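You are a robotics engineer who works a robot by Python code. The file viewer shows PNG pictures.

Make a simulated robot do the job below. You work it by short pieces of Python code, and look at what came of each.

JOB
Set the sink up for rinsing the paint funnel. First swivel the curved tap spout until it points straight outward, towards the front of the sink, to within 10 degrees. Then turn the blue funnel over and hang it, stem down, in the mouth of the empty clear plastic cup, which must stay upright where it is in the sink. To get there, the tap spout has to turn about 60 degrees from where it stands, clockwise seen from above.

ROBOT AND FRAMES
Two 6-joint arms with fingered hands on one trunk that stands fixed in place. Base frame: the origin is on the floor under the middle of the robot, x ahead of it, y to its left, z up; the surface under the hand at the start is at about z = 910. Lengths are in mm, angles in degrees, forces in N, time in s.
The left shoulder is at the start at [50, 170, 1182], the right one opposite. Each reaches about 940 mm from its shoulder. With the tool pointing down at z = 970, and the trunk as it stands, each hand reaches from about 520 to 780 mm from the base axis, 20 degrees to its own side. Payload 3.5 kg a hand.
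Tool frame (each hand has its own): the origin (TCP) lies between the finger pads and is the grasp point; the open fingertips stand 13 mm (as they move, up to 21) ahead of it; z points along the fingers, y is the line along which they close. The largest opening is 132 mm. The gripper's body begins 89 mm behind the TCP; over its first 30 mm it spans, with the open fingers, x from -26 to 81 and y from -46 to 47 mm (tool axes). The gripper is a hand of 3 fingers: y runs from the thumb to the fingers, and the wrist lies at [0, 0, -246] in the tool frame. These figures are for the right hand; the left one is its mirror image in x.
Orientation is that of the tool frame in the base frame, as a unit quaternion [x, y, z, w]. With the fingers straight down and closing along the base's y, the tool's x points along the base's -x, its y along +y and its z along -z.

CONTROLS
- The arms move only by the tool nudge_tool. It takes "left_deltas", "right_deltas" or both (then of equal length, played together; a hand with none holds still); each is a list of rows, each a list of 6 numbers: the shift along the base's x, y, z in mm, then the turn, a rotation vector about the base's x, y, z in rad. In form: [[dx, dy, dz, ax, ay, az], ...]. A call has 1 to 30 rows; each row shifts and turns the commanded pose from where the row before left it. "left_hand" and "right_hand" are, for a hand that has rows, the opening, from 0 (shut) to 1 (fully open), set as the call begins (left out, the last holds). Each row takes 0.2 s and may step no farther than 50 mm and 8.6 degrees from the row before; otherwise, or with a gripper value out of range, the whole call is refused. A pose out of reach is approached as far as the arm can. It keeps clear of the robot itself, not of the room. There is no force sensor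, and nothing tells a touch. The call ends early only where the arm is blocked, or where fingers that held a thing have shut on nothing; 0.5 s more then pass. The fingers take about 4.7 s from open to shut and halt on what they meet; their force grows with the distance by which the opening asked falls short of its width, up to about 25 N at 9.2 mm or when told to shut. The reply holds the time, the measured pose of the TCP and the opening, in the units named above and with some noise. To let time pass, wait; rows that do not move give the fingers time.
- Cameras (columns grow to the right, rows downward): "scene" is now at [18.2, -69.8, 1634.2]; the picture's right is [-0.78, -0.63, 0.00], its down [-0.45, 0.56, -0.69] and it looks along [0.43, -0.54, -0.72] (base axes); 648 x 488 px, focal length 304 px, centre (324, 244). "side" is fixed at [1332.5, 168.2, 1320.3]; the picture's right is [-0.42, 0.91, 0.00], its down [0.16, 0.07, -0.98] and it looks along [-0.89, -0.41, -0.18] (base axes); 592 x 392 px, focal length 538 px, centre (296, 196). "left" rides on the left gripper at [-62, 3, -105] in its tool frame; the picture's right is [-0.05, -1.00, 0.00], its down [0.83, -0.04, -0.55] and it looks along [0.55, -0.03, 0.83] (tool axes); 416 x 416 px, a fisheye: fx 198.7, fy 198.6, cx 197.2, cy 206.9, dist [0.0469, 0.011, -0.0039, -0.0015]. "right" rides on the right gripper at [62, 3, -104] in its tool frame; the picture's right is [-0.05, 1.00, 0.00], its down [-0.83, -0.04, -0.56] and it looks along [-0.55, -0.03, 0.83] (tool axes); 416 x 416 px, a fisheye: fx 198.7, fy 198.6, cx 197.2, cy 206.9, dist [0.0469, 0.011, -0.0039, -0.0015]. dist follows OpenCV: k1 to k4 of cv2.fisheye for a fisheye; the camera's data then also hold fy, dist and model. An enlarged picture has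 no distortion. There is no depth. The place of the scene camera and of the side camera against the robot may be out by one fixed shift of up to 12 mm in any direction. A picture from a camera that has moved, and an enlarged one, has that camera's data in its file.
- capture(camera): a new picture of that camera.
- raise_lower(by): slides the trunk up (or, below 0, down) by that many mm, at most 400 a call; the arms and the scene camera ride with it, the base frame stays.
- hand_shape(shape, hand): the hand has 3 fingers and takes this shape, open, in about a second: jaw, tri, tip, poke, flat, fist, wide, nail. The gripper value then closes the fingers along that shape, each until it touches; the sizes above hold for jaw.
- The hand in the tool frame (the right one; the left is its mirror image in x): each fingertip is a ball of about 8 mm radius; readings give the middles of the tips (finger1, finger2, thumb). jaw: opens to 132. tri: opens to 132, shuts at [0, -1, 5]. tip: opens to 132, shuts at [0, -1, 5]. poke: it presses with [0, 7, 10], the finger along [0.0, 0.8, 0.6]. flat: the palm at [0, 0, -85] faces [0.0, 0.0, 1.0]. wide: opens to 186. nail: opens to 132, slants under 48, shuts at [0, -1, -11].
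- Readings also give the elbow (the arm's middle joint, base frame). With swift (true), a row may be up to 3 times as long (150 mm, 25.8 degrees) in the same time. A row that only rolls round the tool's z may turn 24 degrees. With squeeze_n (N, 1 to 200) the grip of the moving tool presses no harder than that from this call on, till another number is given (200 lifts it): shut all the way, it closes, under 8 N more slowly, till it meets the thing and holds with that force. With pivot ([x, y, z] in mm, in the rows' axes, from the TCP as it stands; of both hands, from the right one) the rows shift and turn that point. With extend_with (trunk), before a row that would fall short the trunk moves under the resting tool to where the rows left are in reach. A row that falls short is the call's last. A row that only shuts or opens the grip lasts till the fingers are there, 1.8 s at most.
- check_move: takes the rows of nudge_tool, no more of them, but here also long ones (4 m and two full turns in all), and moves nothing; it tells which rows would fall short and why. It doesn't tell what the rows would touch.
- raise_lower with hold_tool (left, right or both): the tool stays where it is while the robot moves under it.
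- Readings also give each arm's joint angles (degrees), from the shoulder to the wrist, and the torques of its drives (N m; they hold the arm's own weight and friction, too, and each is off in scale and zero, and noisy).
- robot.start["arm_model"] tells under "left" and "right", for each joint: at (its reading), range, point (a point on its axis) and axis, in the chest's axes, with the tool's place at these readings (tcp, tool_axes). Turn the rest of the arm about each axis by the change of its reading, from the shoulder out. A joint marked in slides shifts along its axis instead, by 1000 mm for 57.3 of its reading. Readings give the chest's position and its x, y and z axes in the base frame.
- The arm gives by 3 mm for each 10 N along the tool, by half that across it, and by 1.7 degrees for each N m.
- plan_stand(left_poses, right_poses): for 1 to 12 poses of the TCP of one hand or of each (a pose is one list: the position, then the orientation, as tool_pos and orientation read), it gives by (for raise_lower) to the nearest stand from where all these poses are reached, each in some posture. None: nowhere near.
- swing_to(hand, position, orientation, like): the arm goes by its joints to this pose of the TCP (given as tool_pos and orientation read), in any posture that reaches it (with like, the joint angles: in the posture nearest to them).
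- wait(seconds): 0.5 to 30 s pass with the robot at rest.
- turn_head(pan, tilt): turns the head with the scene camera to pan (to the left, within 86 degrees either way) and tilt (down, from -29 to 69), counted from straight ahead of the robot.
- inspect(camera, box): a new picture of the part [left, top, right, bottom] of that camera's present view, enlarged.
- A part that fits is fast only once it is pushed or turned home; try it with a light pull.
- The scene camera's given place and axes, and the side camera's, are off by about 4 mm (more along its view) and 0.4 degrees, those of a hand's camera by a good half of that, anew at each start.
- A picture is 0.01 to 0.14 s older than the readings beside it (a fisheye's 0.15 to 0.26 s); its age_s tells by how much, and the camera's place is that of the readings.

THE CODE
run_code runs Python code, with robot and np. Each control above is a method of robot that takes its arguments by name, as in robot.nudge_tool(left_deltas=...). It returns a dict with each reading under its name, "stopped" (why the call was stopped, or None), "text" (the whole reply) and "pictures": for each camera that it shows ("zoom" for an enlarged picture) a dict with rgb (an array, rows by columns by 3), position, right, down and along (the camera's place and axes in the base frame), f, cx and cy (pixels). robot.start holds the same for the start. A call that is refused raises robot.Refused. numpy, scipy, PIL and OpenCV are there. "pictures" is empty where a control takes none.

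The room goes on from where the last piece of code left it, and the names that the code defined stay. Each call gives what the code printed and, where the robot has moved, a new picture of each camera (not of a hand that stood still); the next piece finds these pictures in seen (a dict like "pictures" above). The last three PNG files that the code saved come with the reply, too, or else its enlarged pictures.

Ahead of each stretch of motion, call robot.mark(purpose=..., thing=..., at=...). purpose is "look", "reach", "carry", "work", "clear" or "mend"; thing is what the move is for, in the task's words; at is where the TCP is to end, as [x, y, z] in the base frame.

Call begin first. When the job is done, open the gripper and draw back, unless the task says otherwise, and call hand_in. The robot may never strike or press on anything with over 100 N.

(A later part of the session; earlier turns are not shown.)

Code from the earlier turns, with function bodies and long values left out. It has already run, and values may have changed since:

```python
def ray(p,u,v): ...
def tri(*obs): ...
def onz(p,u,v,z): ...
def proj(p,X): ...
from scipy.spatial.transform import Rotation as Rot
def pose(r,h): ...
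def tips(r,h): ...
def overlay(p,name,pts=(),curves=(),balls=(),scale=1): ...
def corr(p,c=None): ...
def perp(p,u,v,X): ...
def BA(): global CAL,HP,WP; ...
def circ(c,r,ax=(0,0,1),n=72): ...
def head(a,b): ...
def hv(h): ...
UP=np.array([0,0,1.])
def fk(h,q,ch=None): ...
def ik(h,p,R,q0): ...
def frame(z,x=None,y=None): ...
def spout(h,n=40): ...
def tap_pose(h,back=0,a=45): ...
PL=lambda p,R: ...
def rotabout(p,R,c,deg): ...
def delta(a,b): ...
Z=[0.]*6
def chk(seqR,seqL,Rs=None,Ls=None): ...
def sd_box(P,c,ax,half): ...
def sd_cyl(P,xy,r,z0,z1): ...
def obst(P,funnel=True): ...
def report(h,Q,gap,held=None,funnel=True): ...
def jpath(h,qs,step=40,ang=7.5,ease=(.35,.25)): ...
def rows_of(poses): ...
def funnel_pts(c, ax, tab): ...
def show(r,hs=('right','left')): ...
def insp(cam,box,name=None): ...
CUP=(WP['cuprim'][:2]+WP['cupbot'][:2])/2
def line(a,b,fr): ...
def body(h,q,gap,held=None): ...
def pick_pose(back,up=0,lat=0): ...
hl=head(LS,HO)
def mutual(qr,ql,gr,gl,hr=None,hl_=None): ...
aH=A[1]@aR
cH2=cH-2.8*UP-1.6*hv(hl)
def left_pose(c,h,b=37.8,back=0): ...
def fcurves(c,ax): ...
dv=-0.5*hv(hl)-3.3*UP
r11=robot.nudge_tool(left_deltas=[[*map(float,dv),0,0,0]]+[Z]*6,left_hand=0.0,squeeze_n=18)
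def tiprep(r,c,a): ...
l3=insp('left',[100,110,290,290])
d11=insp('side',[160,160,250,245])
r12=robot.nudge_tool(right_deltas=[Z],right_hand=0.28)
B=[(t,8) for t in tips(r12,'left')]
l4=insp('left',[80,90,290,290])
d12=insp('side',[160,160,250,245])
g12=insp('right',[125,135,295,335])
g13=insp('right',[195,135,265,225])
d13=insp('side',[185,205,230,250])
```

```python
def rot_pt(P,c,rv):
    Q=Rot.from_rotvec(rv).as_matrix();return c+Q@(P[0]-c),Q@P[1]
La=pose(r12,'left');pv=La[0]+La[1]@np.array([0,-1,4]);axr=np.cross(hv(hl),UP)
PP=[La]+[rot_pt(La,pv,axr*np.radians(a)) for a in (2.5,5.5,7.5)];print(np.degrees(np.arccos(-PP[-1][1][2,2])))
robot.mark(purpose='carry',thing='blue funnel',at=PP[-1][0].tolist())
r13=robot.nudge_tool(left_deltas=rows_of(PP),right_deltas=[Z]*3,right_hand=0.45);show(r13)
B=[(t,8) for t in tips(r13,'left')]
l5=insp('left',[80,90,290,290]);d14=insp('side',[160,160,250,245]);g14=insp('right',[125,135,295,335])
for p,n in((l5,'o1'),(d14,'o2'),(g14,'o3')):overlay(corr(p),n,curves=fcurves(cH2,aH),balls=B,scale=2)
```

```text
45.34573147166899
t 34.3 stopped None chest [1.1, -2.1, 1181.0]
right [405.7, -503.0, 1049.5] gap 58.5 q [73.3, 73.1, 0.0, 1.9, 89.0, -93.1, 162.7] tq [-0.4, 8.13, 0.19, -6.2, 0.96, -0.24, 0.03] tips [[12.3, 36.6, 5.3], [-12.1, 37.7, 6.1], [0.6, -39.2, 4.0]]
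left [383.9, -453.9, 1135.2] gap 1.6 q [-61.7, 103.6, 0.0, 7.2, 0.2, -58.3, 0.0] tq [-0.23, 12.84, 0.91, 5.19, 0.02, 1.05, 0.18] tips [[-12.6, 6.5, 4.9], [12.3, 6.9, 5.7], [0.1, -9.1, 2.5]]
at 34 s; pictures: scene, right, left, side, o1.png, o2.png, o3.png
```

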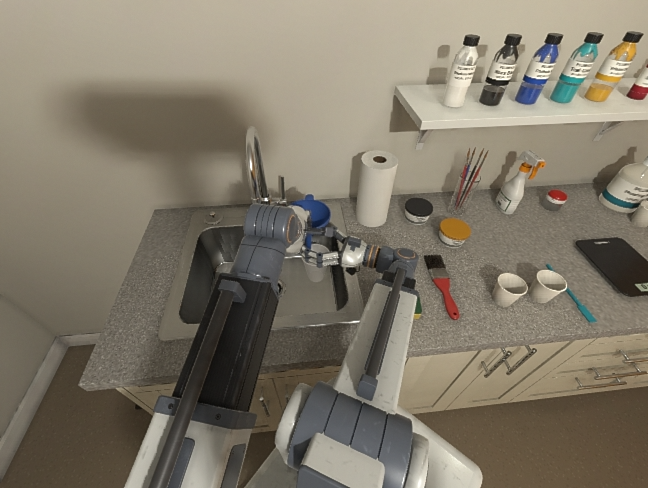

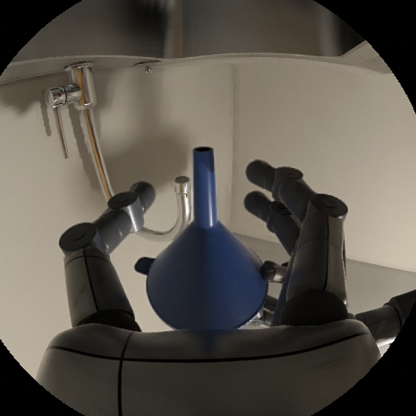

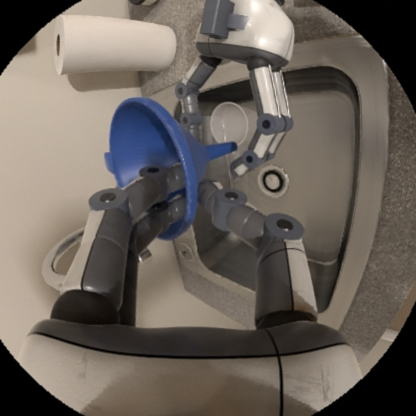

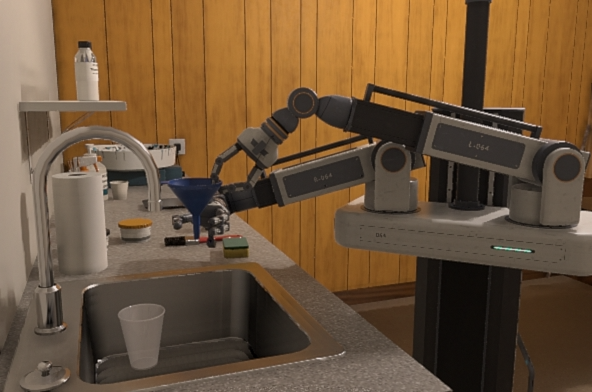

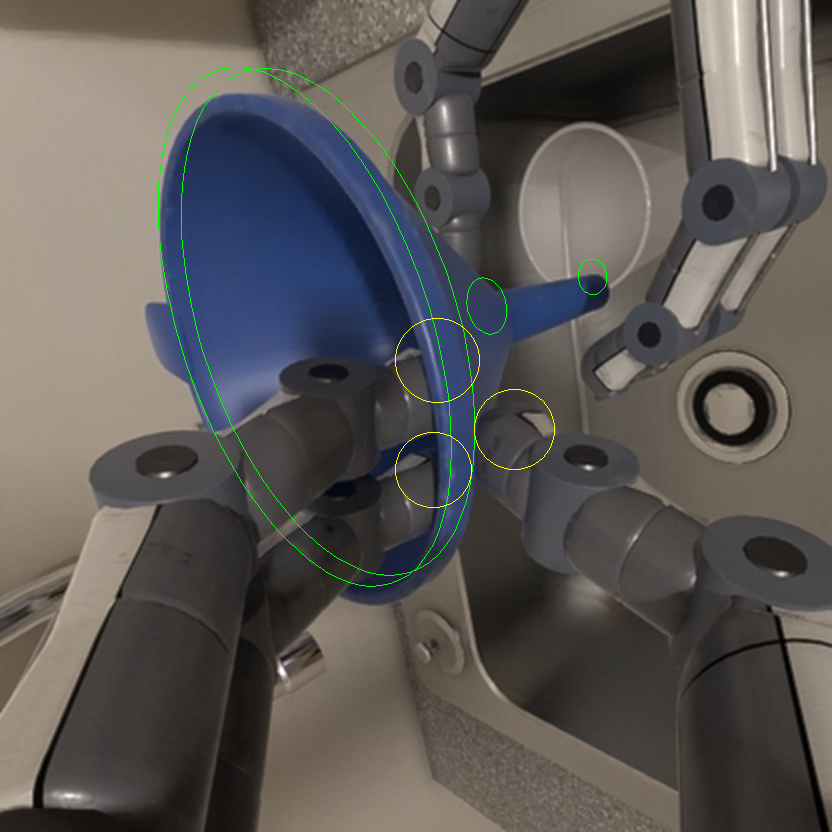

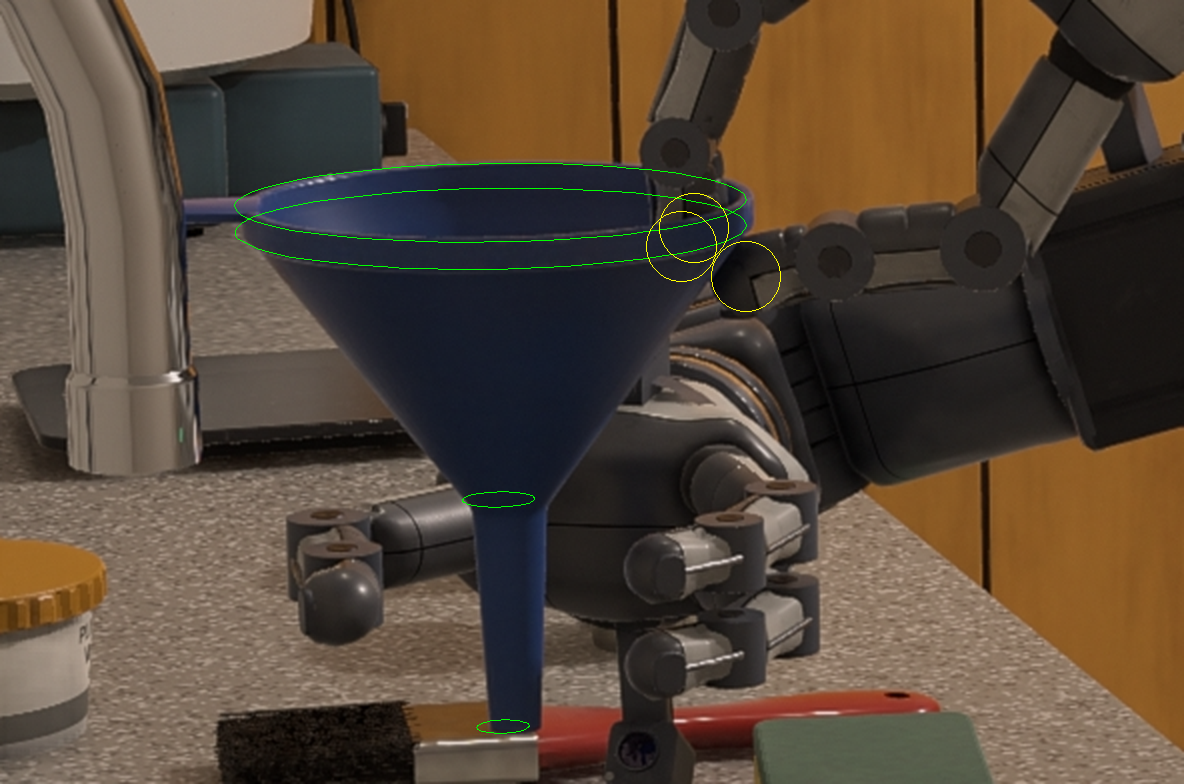

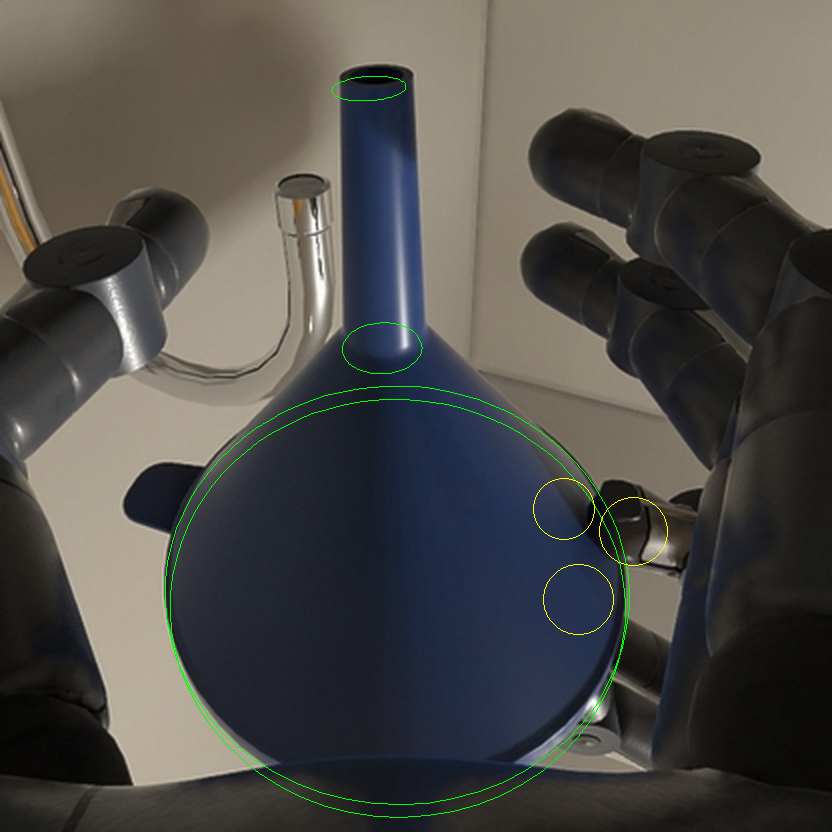

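```python
CH=np.array(r13['chest position'],float);LS=CH+np.array([48.6,170,0.8]);RS=CH+np.array([48.6,-170,0.8])
La=pose(r13,'left');A=pose(r13,'right')
cN=cH2-1.0*hv(hl)-0.3*UP;aN=-UP
cL=(cN-La[0])@La[1];aL=aN@La[1];heldL=(funnel_pts(cN,aN,hv(-50))-La[0])@La[1]
qa=ik('right',*A,r13['right_joint angles']);q_b1=ik('right',A[0]-45*A[1][:,2],A[1],qa);q_b2=qa+[20,0,0,0.6,0,-12,0]
Q5=jpath('right',[qa,q_b1,q_b2],step=32);PR=[A]+[fk('right',q) for q in Q5[1:]]
tgt=np.array([*CUP,925.])-La[1]@cL;print(tgt)
dd=tgt-La[0]
def sm(t):t=np.clip(t,0,1);return t*t*(3-2*t)
N=15;tt=np.arange(1,N+1)/N
PLs=[La]*3+[(La[0]+np.array([dd[0]*sm(t/.72),dd[1]*sm(t/.72),dd[2]*sm((t-.08)/.92)]),La[1]) for t in tt]
PR=PR+[PR[-1]]*(len(PLs)-len(PR));Q5=np.vstack([Q5]+[Q5[-1]]*(len(PLs)-len(Q5)))
q=r13['left_joint angles'];QL=[]
for P in PLs:q=ik('left',*P,q);QL.append(q)
QL=np.array(QL);report('right',Q5,132,None,False);report('left',QL,2,heldL,False)
mu=np.array([mutual(a,b,min(132,58+6*i),2,None,heldL) for i,(a,b) in enumerate(zip(Q5,QL))]);print(mu)
c=robot.check_move(right_deltas=rows_of(PR)+[Z],left_deltas=rows_of(PLs)+[[0,0,-52,0,0,0]])['text'];print(c)
mn=min((v-body('left',q,2,heldL)[1]).min() for q in QL for v in obst(body('left',q,2,heldL)[0],False).values() if True);print(mn)
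```

```text
[ 449.6 -556.   915.5]
right 17 rows; q min [  73.3   73.     0.     1.9   87.3 -105.   162.6] max [ 93.3  73.2   0.    2.5  89.  -93.  162.6]
    {'sponge': (18, 5), 'pcup': (94, 17), 'counter': (44, 0)}
left 17 rows; q min [-61.6  81.9   0.    7.2   0.3 -58.3  -1.6] max [-60.8 103.4   0.   13.7   1.4 -36.7  -0. ]
    {'spout': (78, 7), 'cup': (-51, 16), 'counter': (23, 17)}
[29.1 33.9 40.7 52.6 62.  62.5 60.8 58.4 56.9 55.3 53.6 53.4 54.2 55.3
 56.2 57.1 57.7 58. ]
every row is in reach
left fingertips at the last pose, as now bent (base frame): [[443.0, -569.0, 865.0], [465.0, -557.0, 865.0], [448.0, -552.0, 855.0]]
right fingertips at the last pose, as now bent (base frame): [[264.0, -527.0, 1048.0], [264.0, -527.0, 1072.0], [278.0, -602.0, 1060.0]]
-50.99991795137774
at 34 s; pictures: scene, side
```

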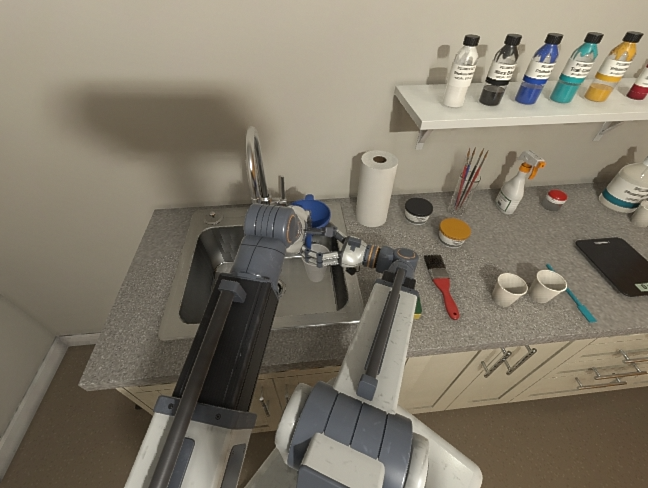

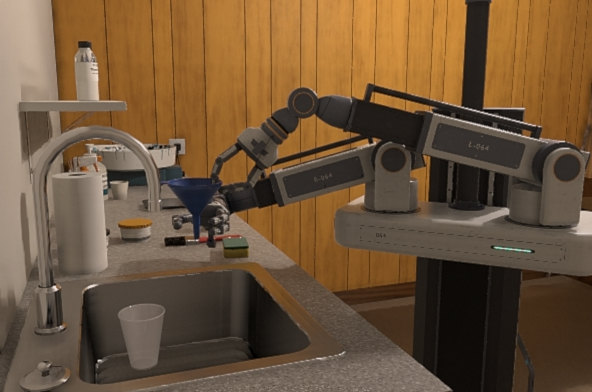

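```python
q_b1=ik('right',A[0]-45*A[1][:,2]+5*UP,A[1],qa);q_b2=qa+[20,3.5,0,0.4,0,-12,0]
Q5=jpath('right',[qa,q_b1,q_b2],step=32);PR=[A]+[fk('right',q) for q in Q5[1:]]
PR=PR+[PR[-1]]*(len(PLs)-len(PR));Q5=np.vstack([Q5]+[Q5[-1]]*(len(PLs)-len(Q5)));report('right',Q5,132,None,False)
mu=np.array([mutual(a,b,min(132,58+6*i),2,None,heldL) for i,(a,b) in enumerate(zip(Q5,QL))]);print(mu)
c=robot.check_move(right_deltas=rows_of(PR)+[Z],left_deltas=rows_of(PLs)+[[0,0,-52,0,0,0]])['text'];print(c[:60])
if c.startswith('every') and mu.min()>22:
    robot.mark(purpose='carry',thing='blue funnel',at=(tgt-46*UP).tolist())
    r14=robot.nudge_tool(right_deltas=rows_of(PR),left_deltas=rows_of(PLs),right_hand=1.0);show(r14)
    def look(r,dc=np.zeros(3)):
        global l6,d15,s10
        La=pose(r,'left');c=La[0]+La[1]@cL+dc;a=La[1]@aL;print('model mouth',c,a*100)
        B=[(t,8) for t in tips(r,'left')];cv=fcurves(c,a)+[circ([*CUP,859.6],48.3),circ([*CUP,741.7],27)]
        l6=insp('left',[100,80,300,290]);d15=insp('side',[95,260,215,380]);s10=insp('scene',[285,222,350,290])
        for p,n in((l6,'o1'),(d15,'o2'),(s10,'o3')):overlay(corr(p),n,curves=cv,balls=B,scale=2)
    look(r14)
```

```text
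right 17 rows; q min [  73.3   73.     0.     1.9   87.4 -105.   162.6] max [ 93.3  76.5   0.    2.3  89.  -93.  163.2]
    {'sponge': (32, 4), 'counter': (44, 0)}
[29.1 34.6 37.7 48.7 60.8 60.9 58.7 56.3 54.9 53.2 51.8 51.9 52.9 53.7
 54.6 55.6 56.3 56.6]
every row is in reach
left fingertips at the last pose, as n
t 38.2 stopped None chest [0.9, -2.4, 1181.0]
right [265.8, -566.6, 1084.0] gap 131.0 q [93.2, 76.5, 0.0, 2.3, 88.9, -105.1, 162.7] tq [-0.61, 8.15, 0.21, -4.81, 0.94, -0.2, 0.02] tips [[11.8, 74.6, 5.3], [-11.3, 74.4, 5.2], [0.0, -75.7, 4.3]]
left [448.1, -554.7, 914.7] gap 0.5 q [-61.0, 81.9, 0.0, 13.6, 1.1, -36.7, -1.3] tq [-0.08, 15.66, 1.1, -3.81, 0.04, 1.01, 0.1] tips [[-12.6, 6.5, 4.9], [12.3, 6.9, 5.7], [0.1, -9.1, 2.5]]
model mouth [ 472.9 -600.   924.2] [   0.   -0. -100.]
at 38 s; pictures: scene, right, left, side, o1.png, o2.png, o3.png
```

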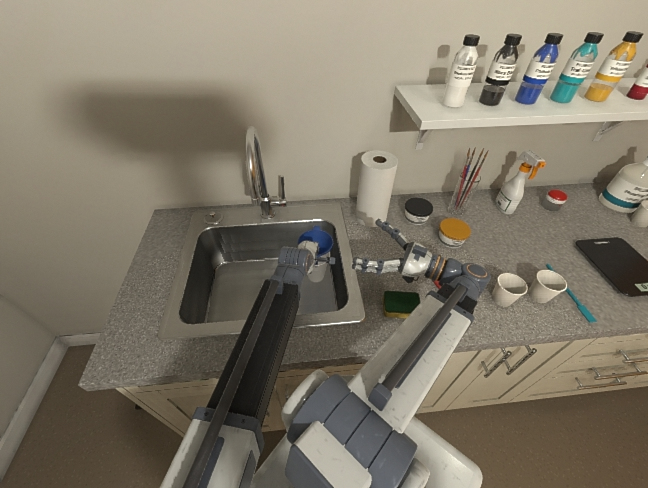

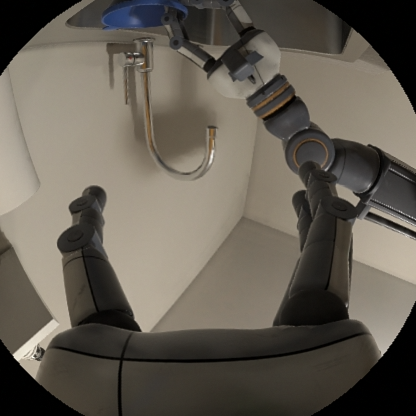

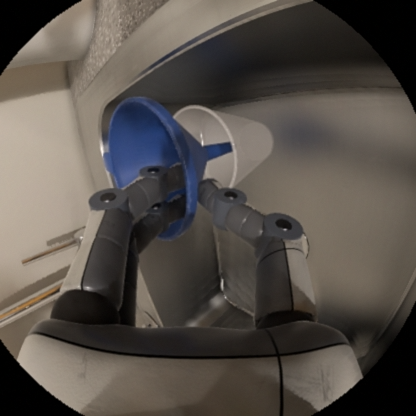

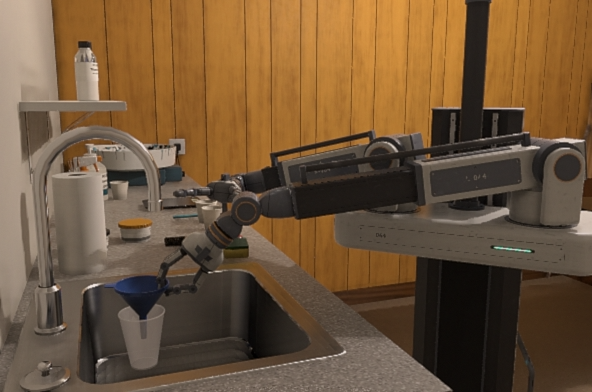

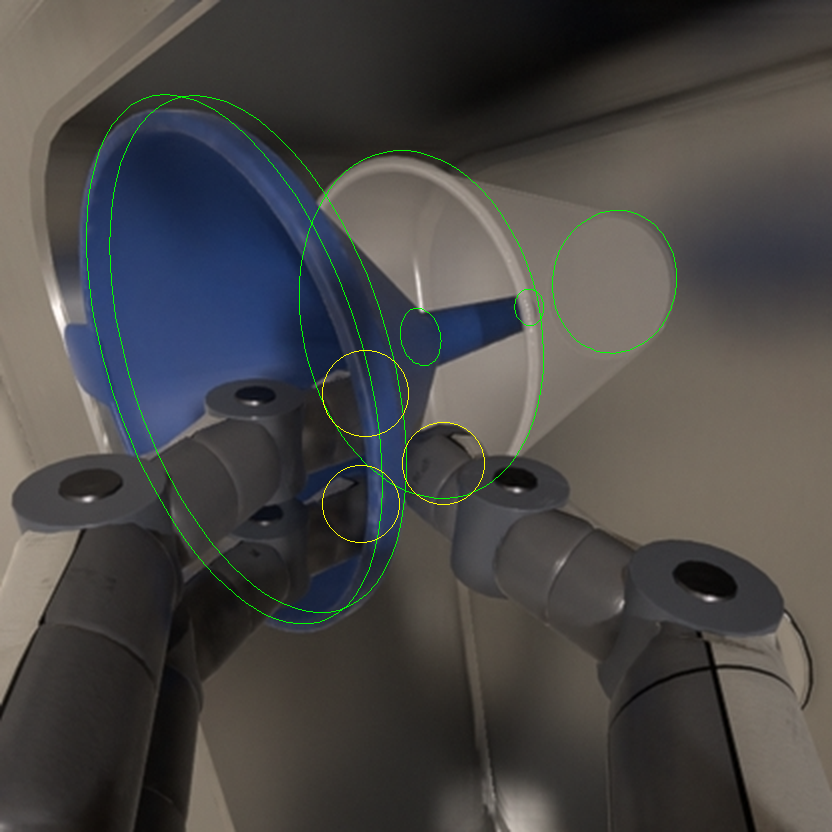

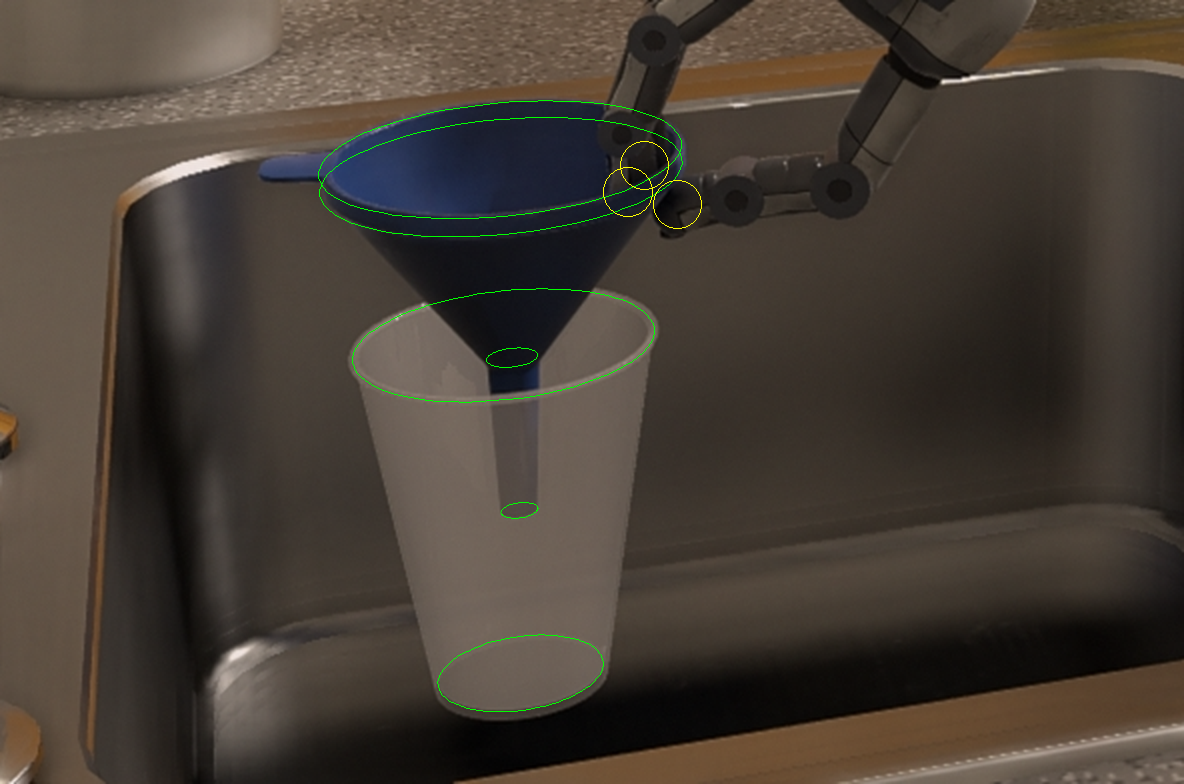

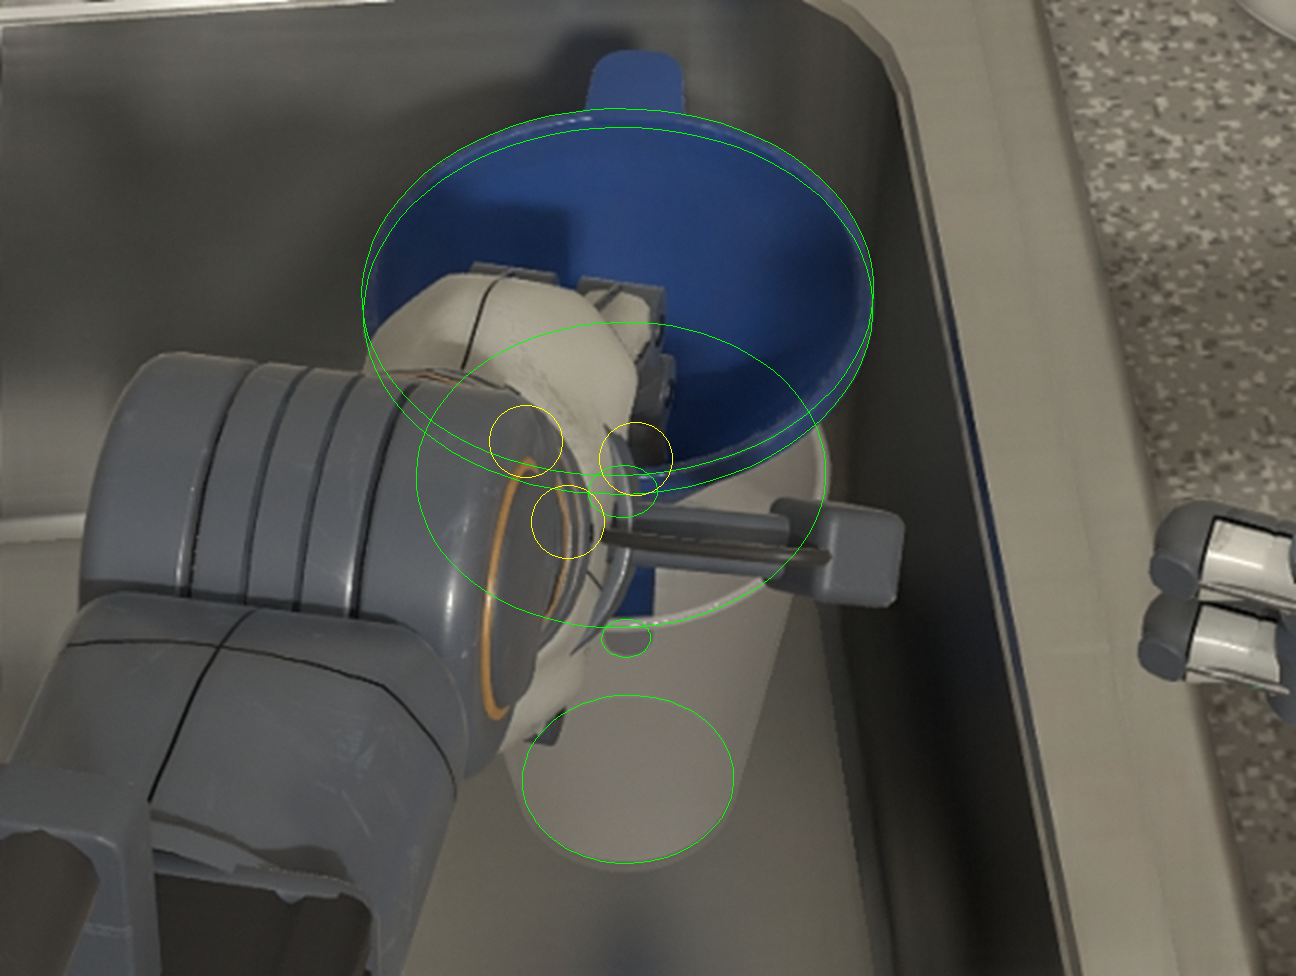

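```python
La=pose(r14,'left');G=(La[0]+1.1*hv(hl+90)+0.4*hv(hl)-43.5*UP,La[1])
robot.mark(purpose='carry',thing='blue funnel',at=G[0].tolist())
r15=robot.nudge_tool(left_deltas=rows_of(line(La,G,[.17,.42,.65,.82,.93,1])));show(r15,['left']);print(G[0])
def look(r,dc=np.zeros(3)):
    global l6,d15,s10
    La=pose(r,'left');c=La[0]+La[1]@cL+dc;a=La[1]@aL;print('model mouth',c,a*100)
    B=[(t,8) for t in tips(r,'left')];cv=fcurves(c,a)+[circ([*CUP,741.7],27)]
    l6=insp('left',[100,80,280,250]);d15=insp('side',[100,280,205,378]);s10=insp('scene',[285,225,350,290])
    overlay(corr(l6),'o1',scale=2);overlay(corr(d15),'o2',curves=cv,scale=2);overlay(corr(s10),'o3',curves=cv,scale=1)
look(r15)
```

```text
t 39.7 stopped None chest [0.6, -1.9, 1181.1]
left [448.6, -553.9, 872.5] gap 0.3 q [-60.9, 78.3, 0.0, 14.1, 1.4, -32.9, -1.7] tq [-0.4, 11.17, 0.9, -3.24, -0.03, 0.17, 0.08] tips [[-12.6, 6.5, 4.9], [12.3, 6.9, 5.7], [0.1, -9.1, 2.5]]
[ 449.3 -554.5  871.2]
model mouth [ 473.5 -599.1  882.1] [   0.2   -0.2 -100. ]
at 40 s; pictures: scene, left, side, o1.png, o2.png, o3.png
```

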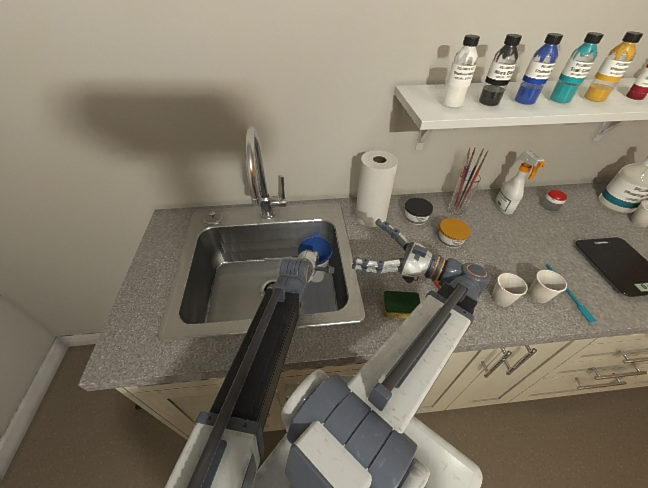

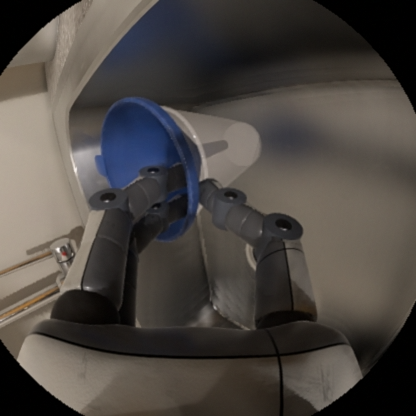

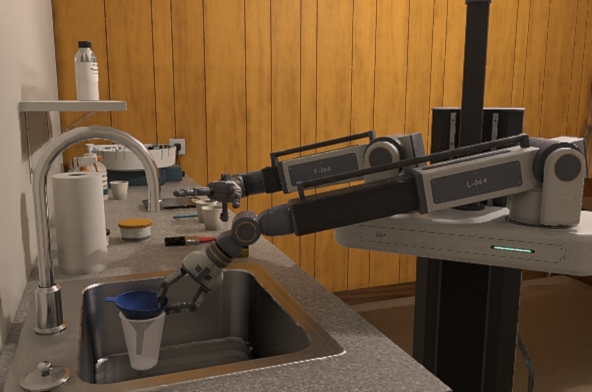

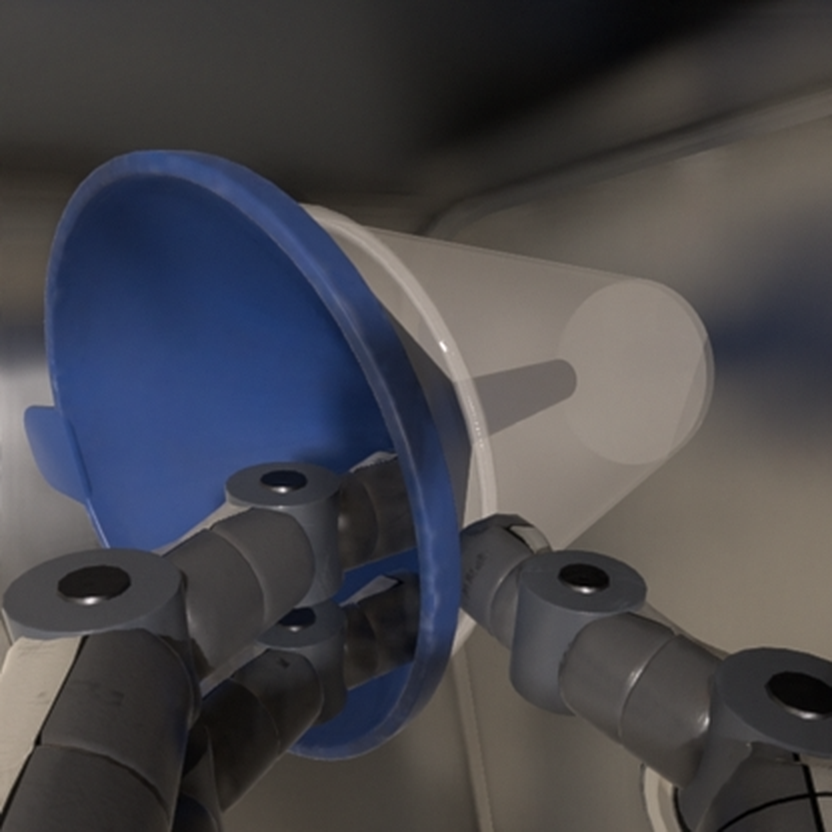

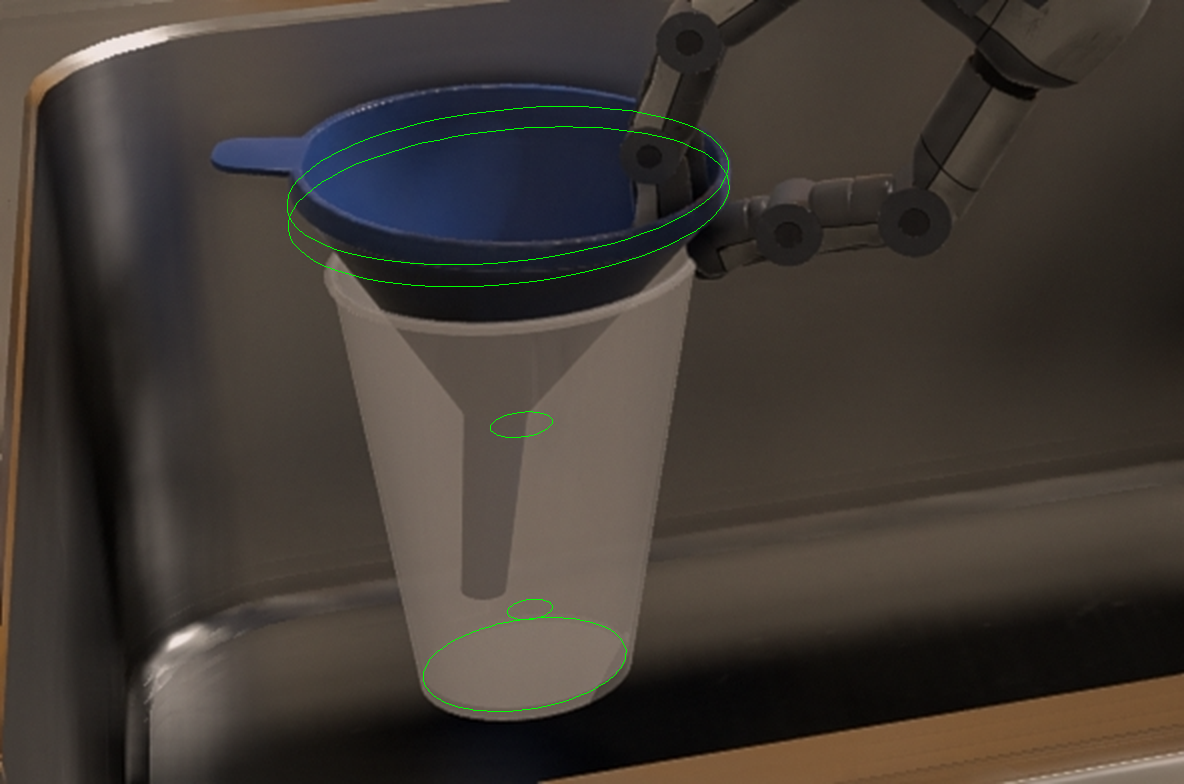

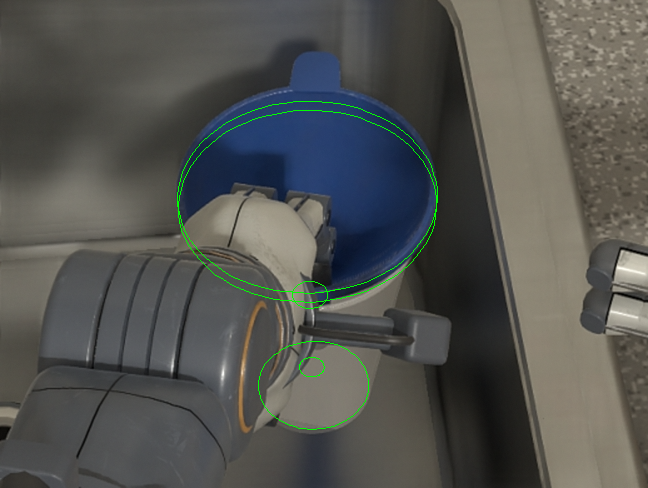

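```python
l7=insp('left',[175,160,235,225]);d16=insp('side',[112,288,182,338])
overlay(corr(l7),'o1',scale=2)
q=corr(d16);q['rgb']=(255*(q['rgb']/255.)**.6).astype(np.uint8)
overlay(q,'o2',curves=[circ([*CUP,859.6],48.3)],scale=2)
```

```text
at 40 s; pictures: o1.png, o2.png
```

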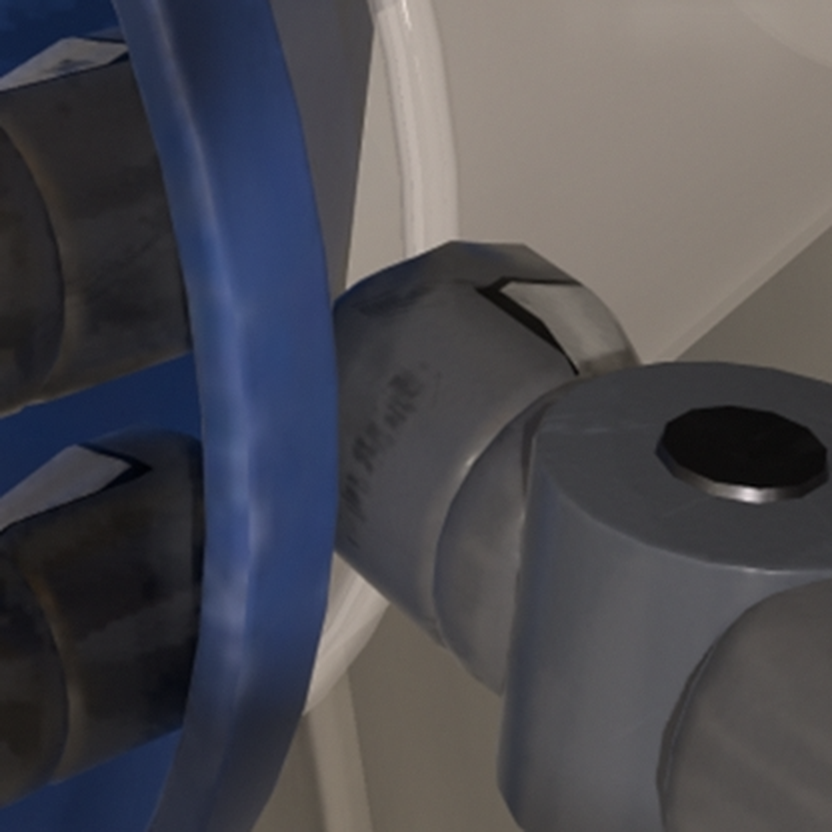

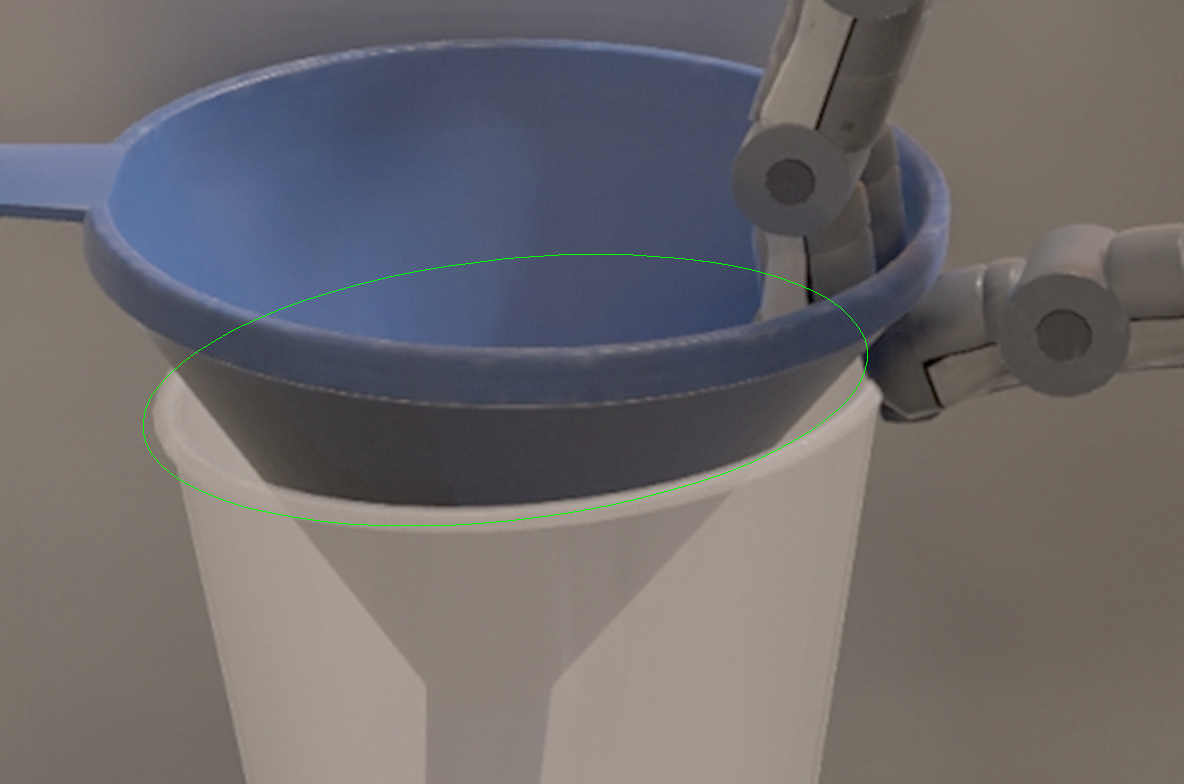

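```python
La=pose(r15,'left');dv=2.2*hv(-66)+3.0*UP
robot.mark(purpose='carry',thing='blue funnel',at=(La[0]+dv).tolist())
r16=robot.nudge_tool(left_deltas=[[*map(float,dv/2),0,0,0]]*2);show(r16,['left'])
look(r16)
d16=insp('side',[105,285,190,375]);q=corr(d16);q['rgb']=(255*(q['rgb']/255.)**.6).astype(np.uint8)
La=pose(r16,'left');overlay(q,'o2',curves=[circ([*CUP,859.6],48.3),circ([*CUP,741.7],27)]+fcurves(La[0]+La[1]@cL,La[1]@aL),scale=2)
```

```text
t 40.4 stopped None chest [0.8, -2.3, 1180.9]
left [452.1, -557.2, 873.4] gap 0.2 q [-60.8, 78.5, 0.0, 14.2, 1.5, -33.3, -1.7] tq [-0.23, 15.37, 1.03, -4.85, -0.08, 0.66, 0.11] tips [[-12.6, 6.5, 4.9], [12.3, 6.9, 5.7], [0.4, -9.3, 3.9]]
model mouth [ 476.9 -602.5  882.9] [   0.   -0. -100.]
at 40 s; pictures: scene, side, o1.png, o3.png, o2.png
```

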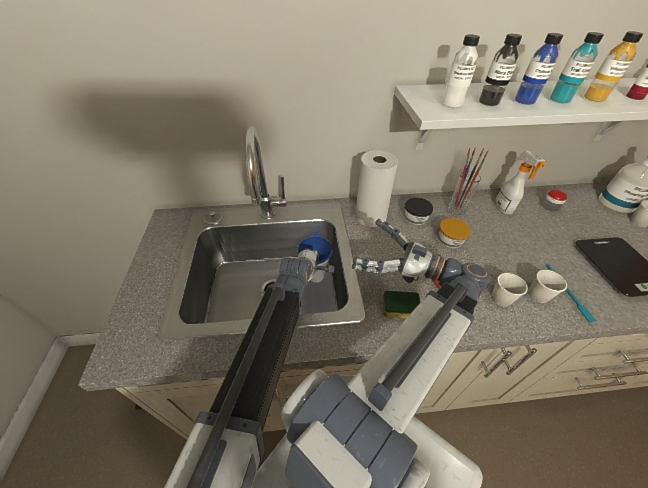

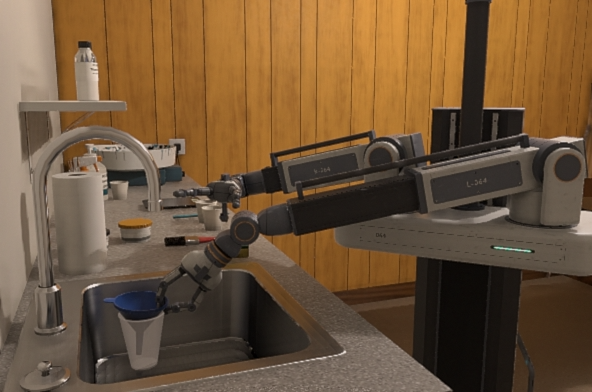

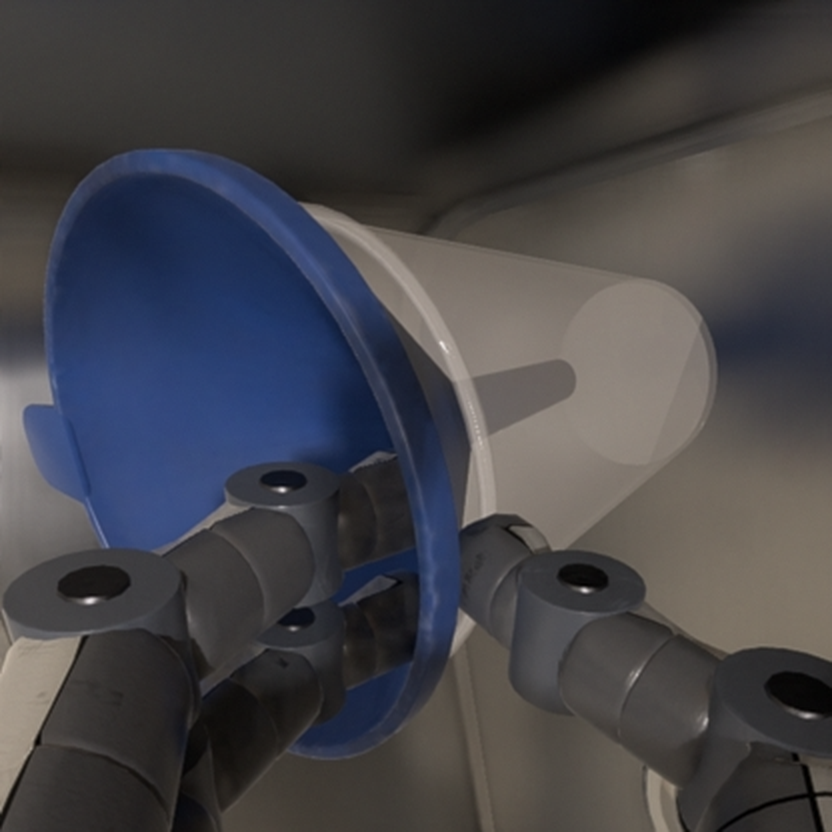

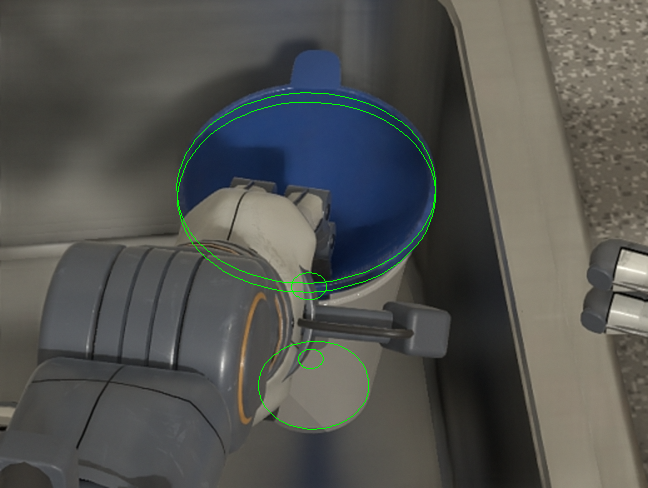

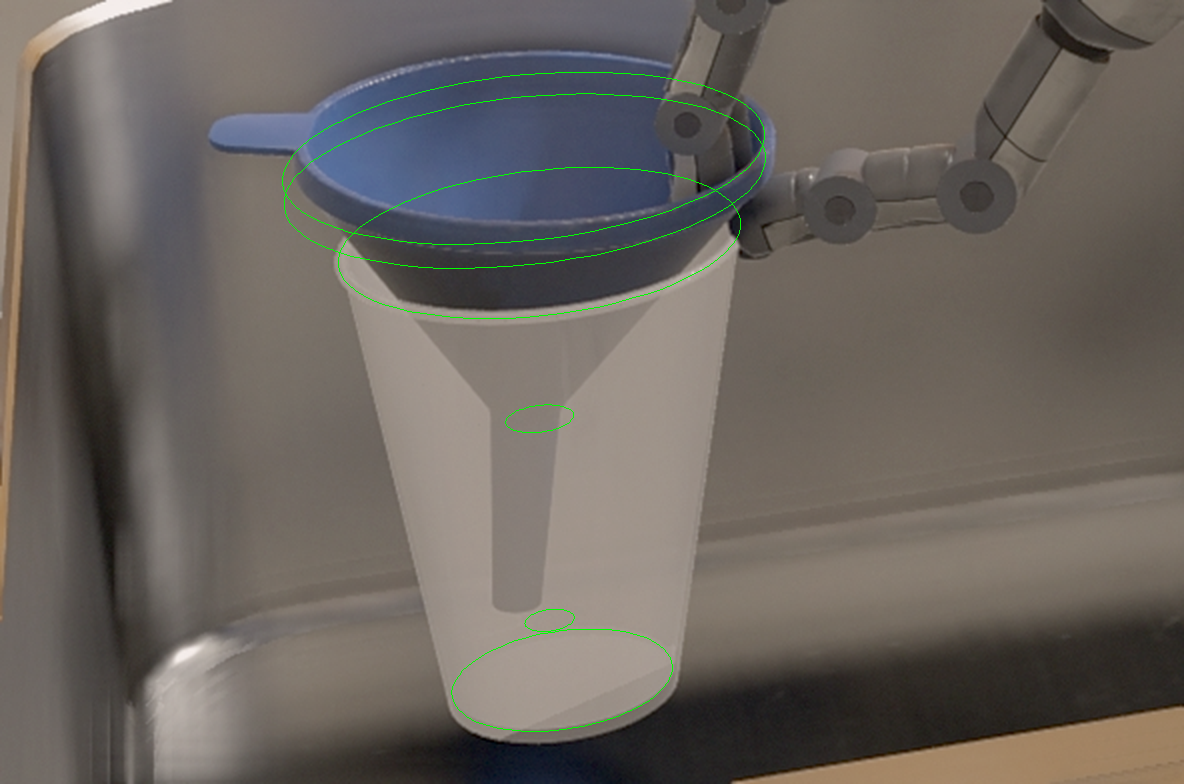

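```python
La=pose(r16,'left');b=-La[1][:,2]
robot.mark(purpose='clear',thing='blue funnel',at=[385,-435,1040])
rows=[[*map(float,b*k),0,0,0] for k in (0.5,1.5,1.5,1.5)]
r17=robot.nudge_tool(left_deltas=rows,left_hand=0.22);show(r17,['left'])
look(r17)
d16=insp('side',[105,285,190,375]);q=corr(d16);q['rgb']=(255*(q['rgb']/255.)**.6).astype(np.uint8)
overlay(q,'o2',curves=[circ([*CUP,859.6],48.3),circ([*CUP,741.7],27)]+fcurves([*CUP,881],-UP),scale=2)
```

```text
t 42.3 stopped None chest [0.9, -2.3, 1181.0]
left [450.3, -552.8, 877.8] gap 29.5 q [-60.8, 78.8, 0.0, 14.0, 1.5, -33.6, -1.7] tq [-0.84, 15.96, 1.5, -4.62, -0.06, 0.82, 0.16] tips [[-12.4, 21.5, 5.6], [11.7, 23.0, 4.1], [-0.5, -22.4, 3.7]]
model mouth [ 475.1 -598.1  887.3] [   0.   -0. -100.]
at 42 s; pictures: scene, left, side, o1.png, o3.png, o2.png
```

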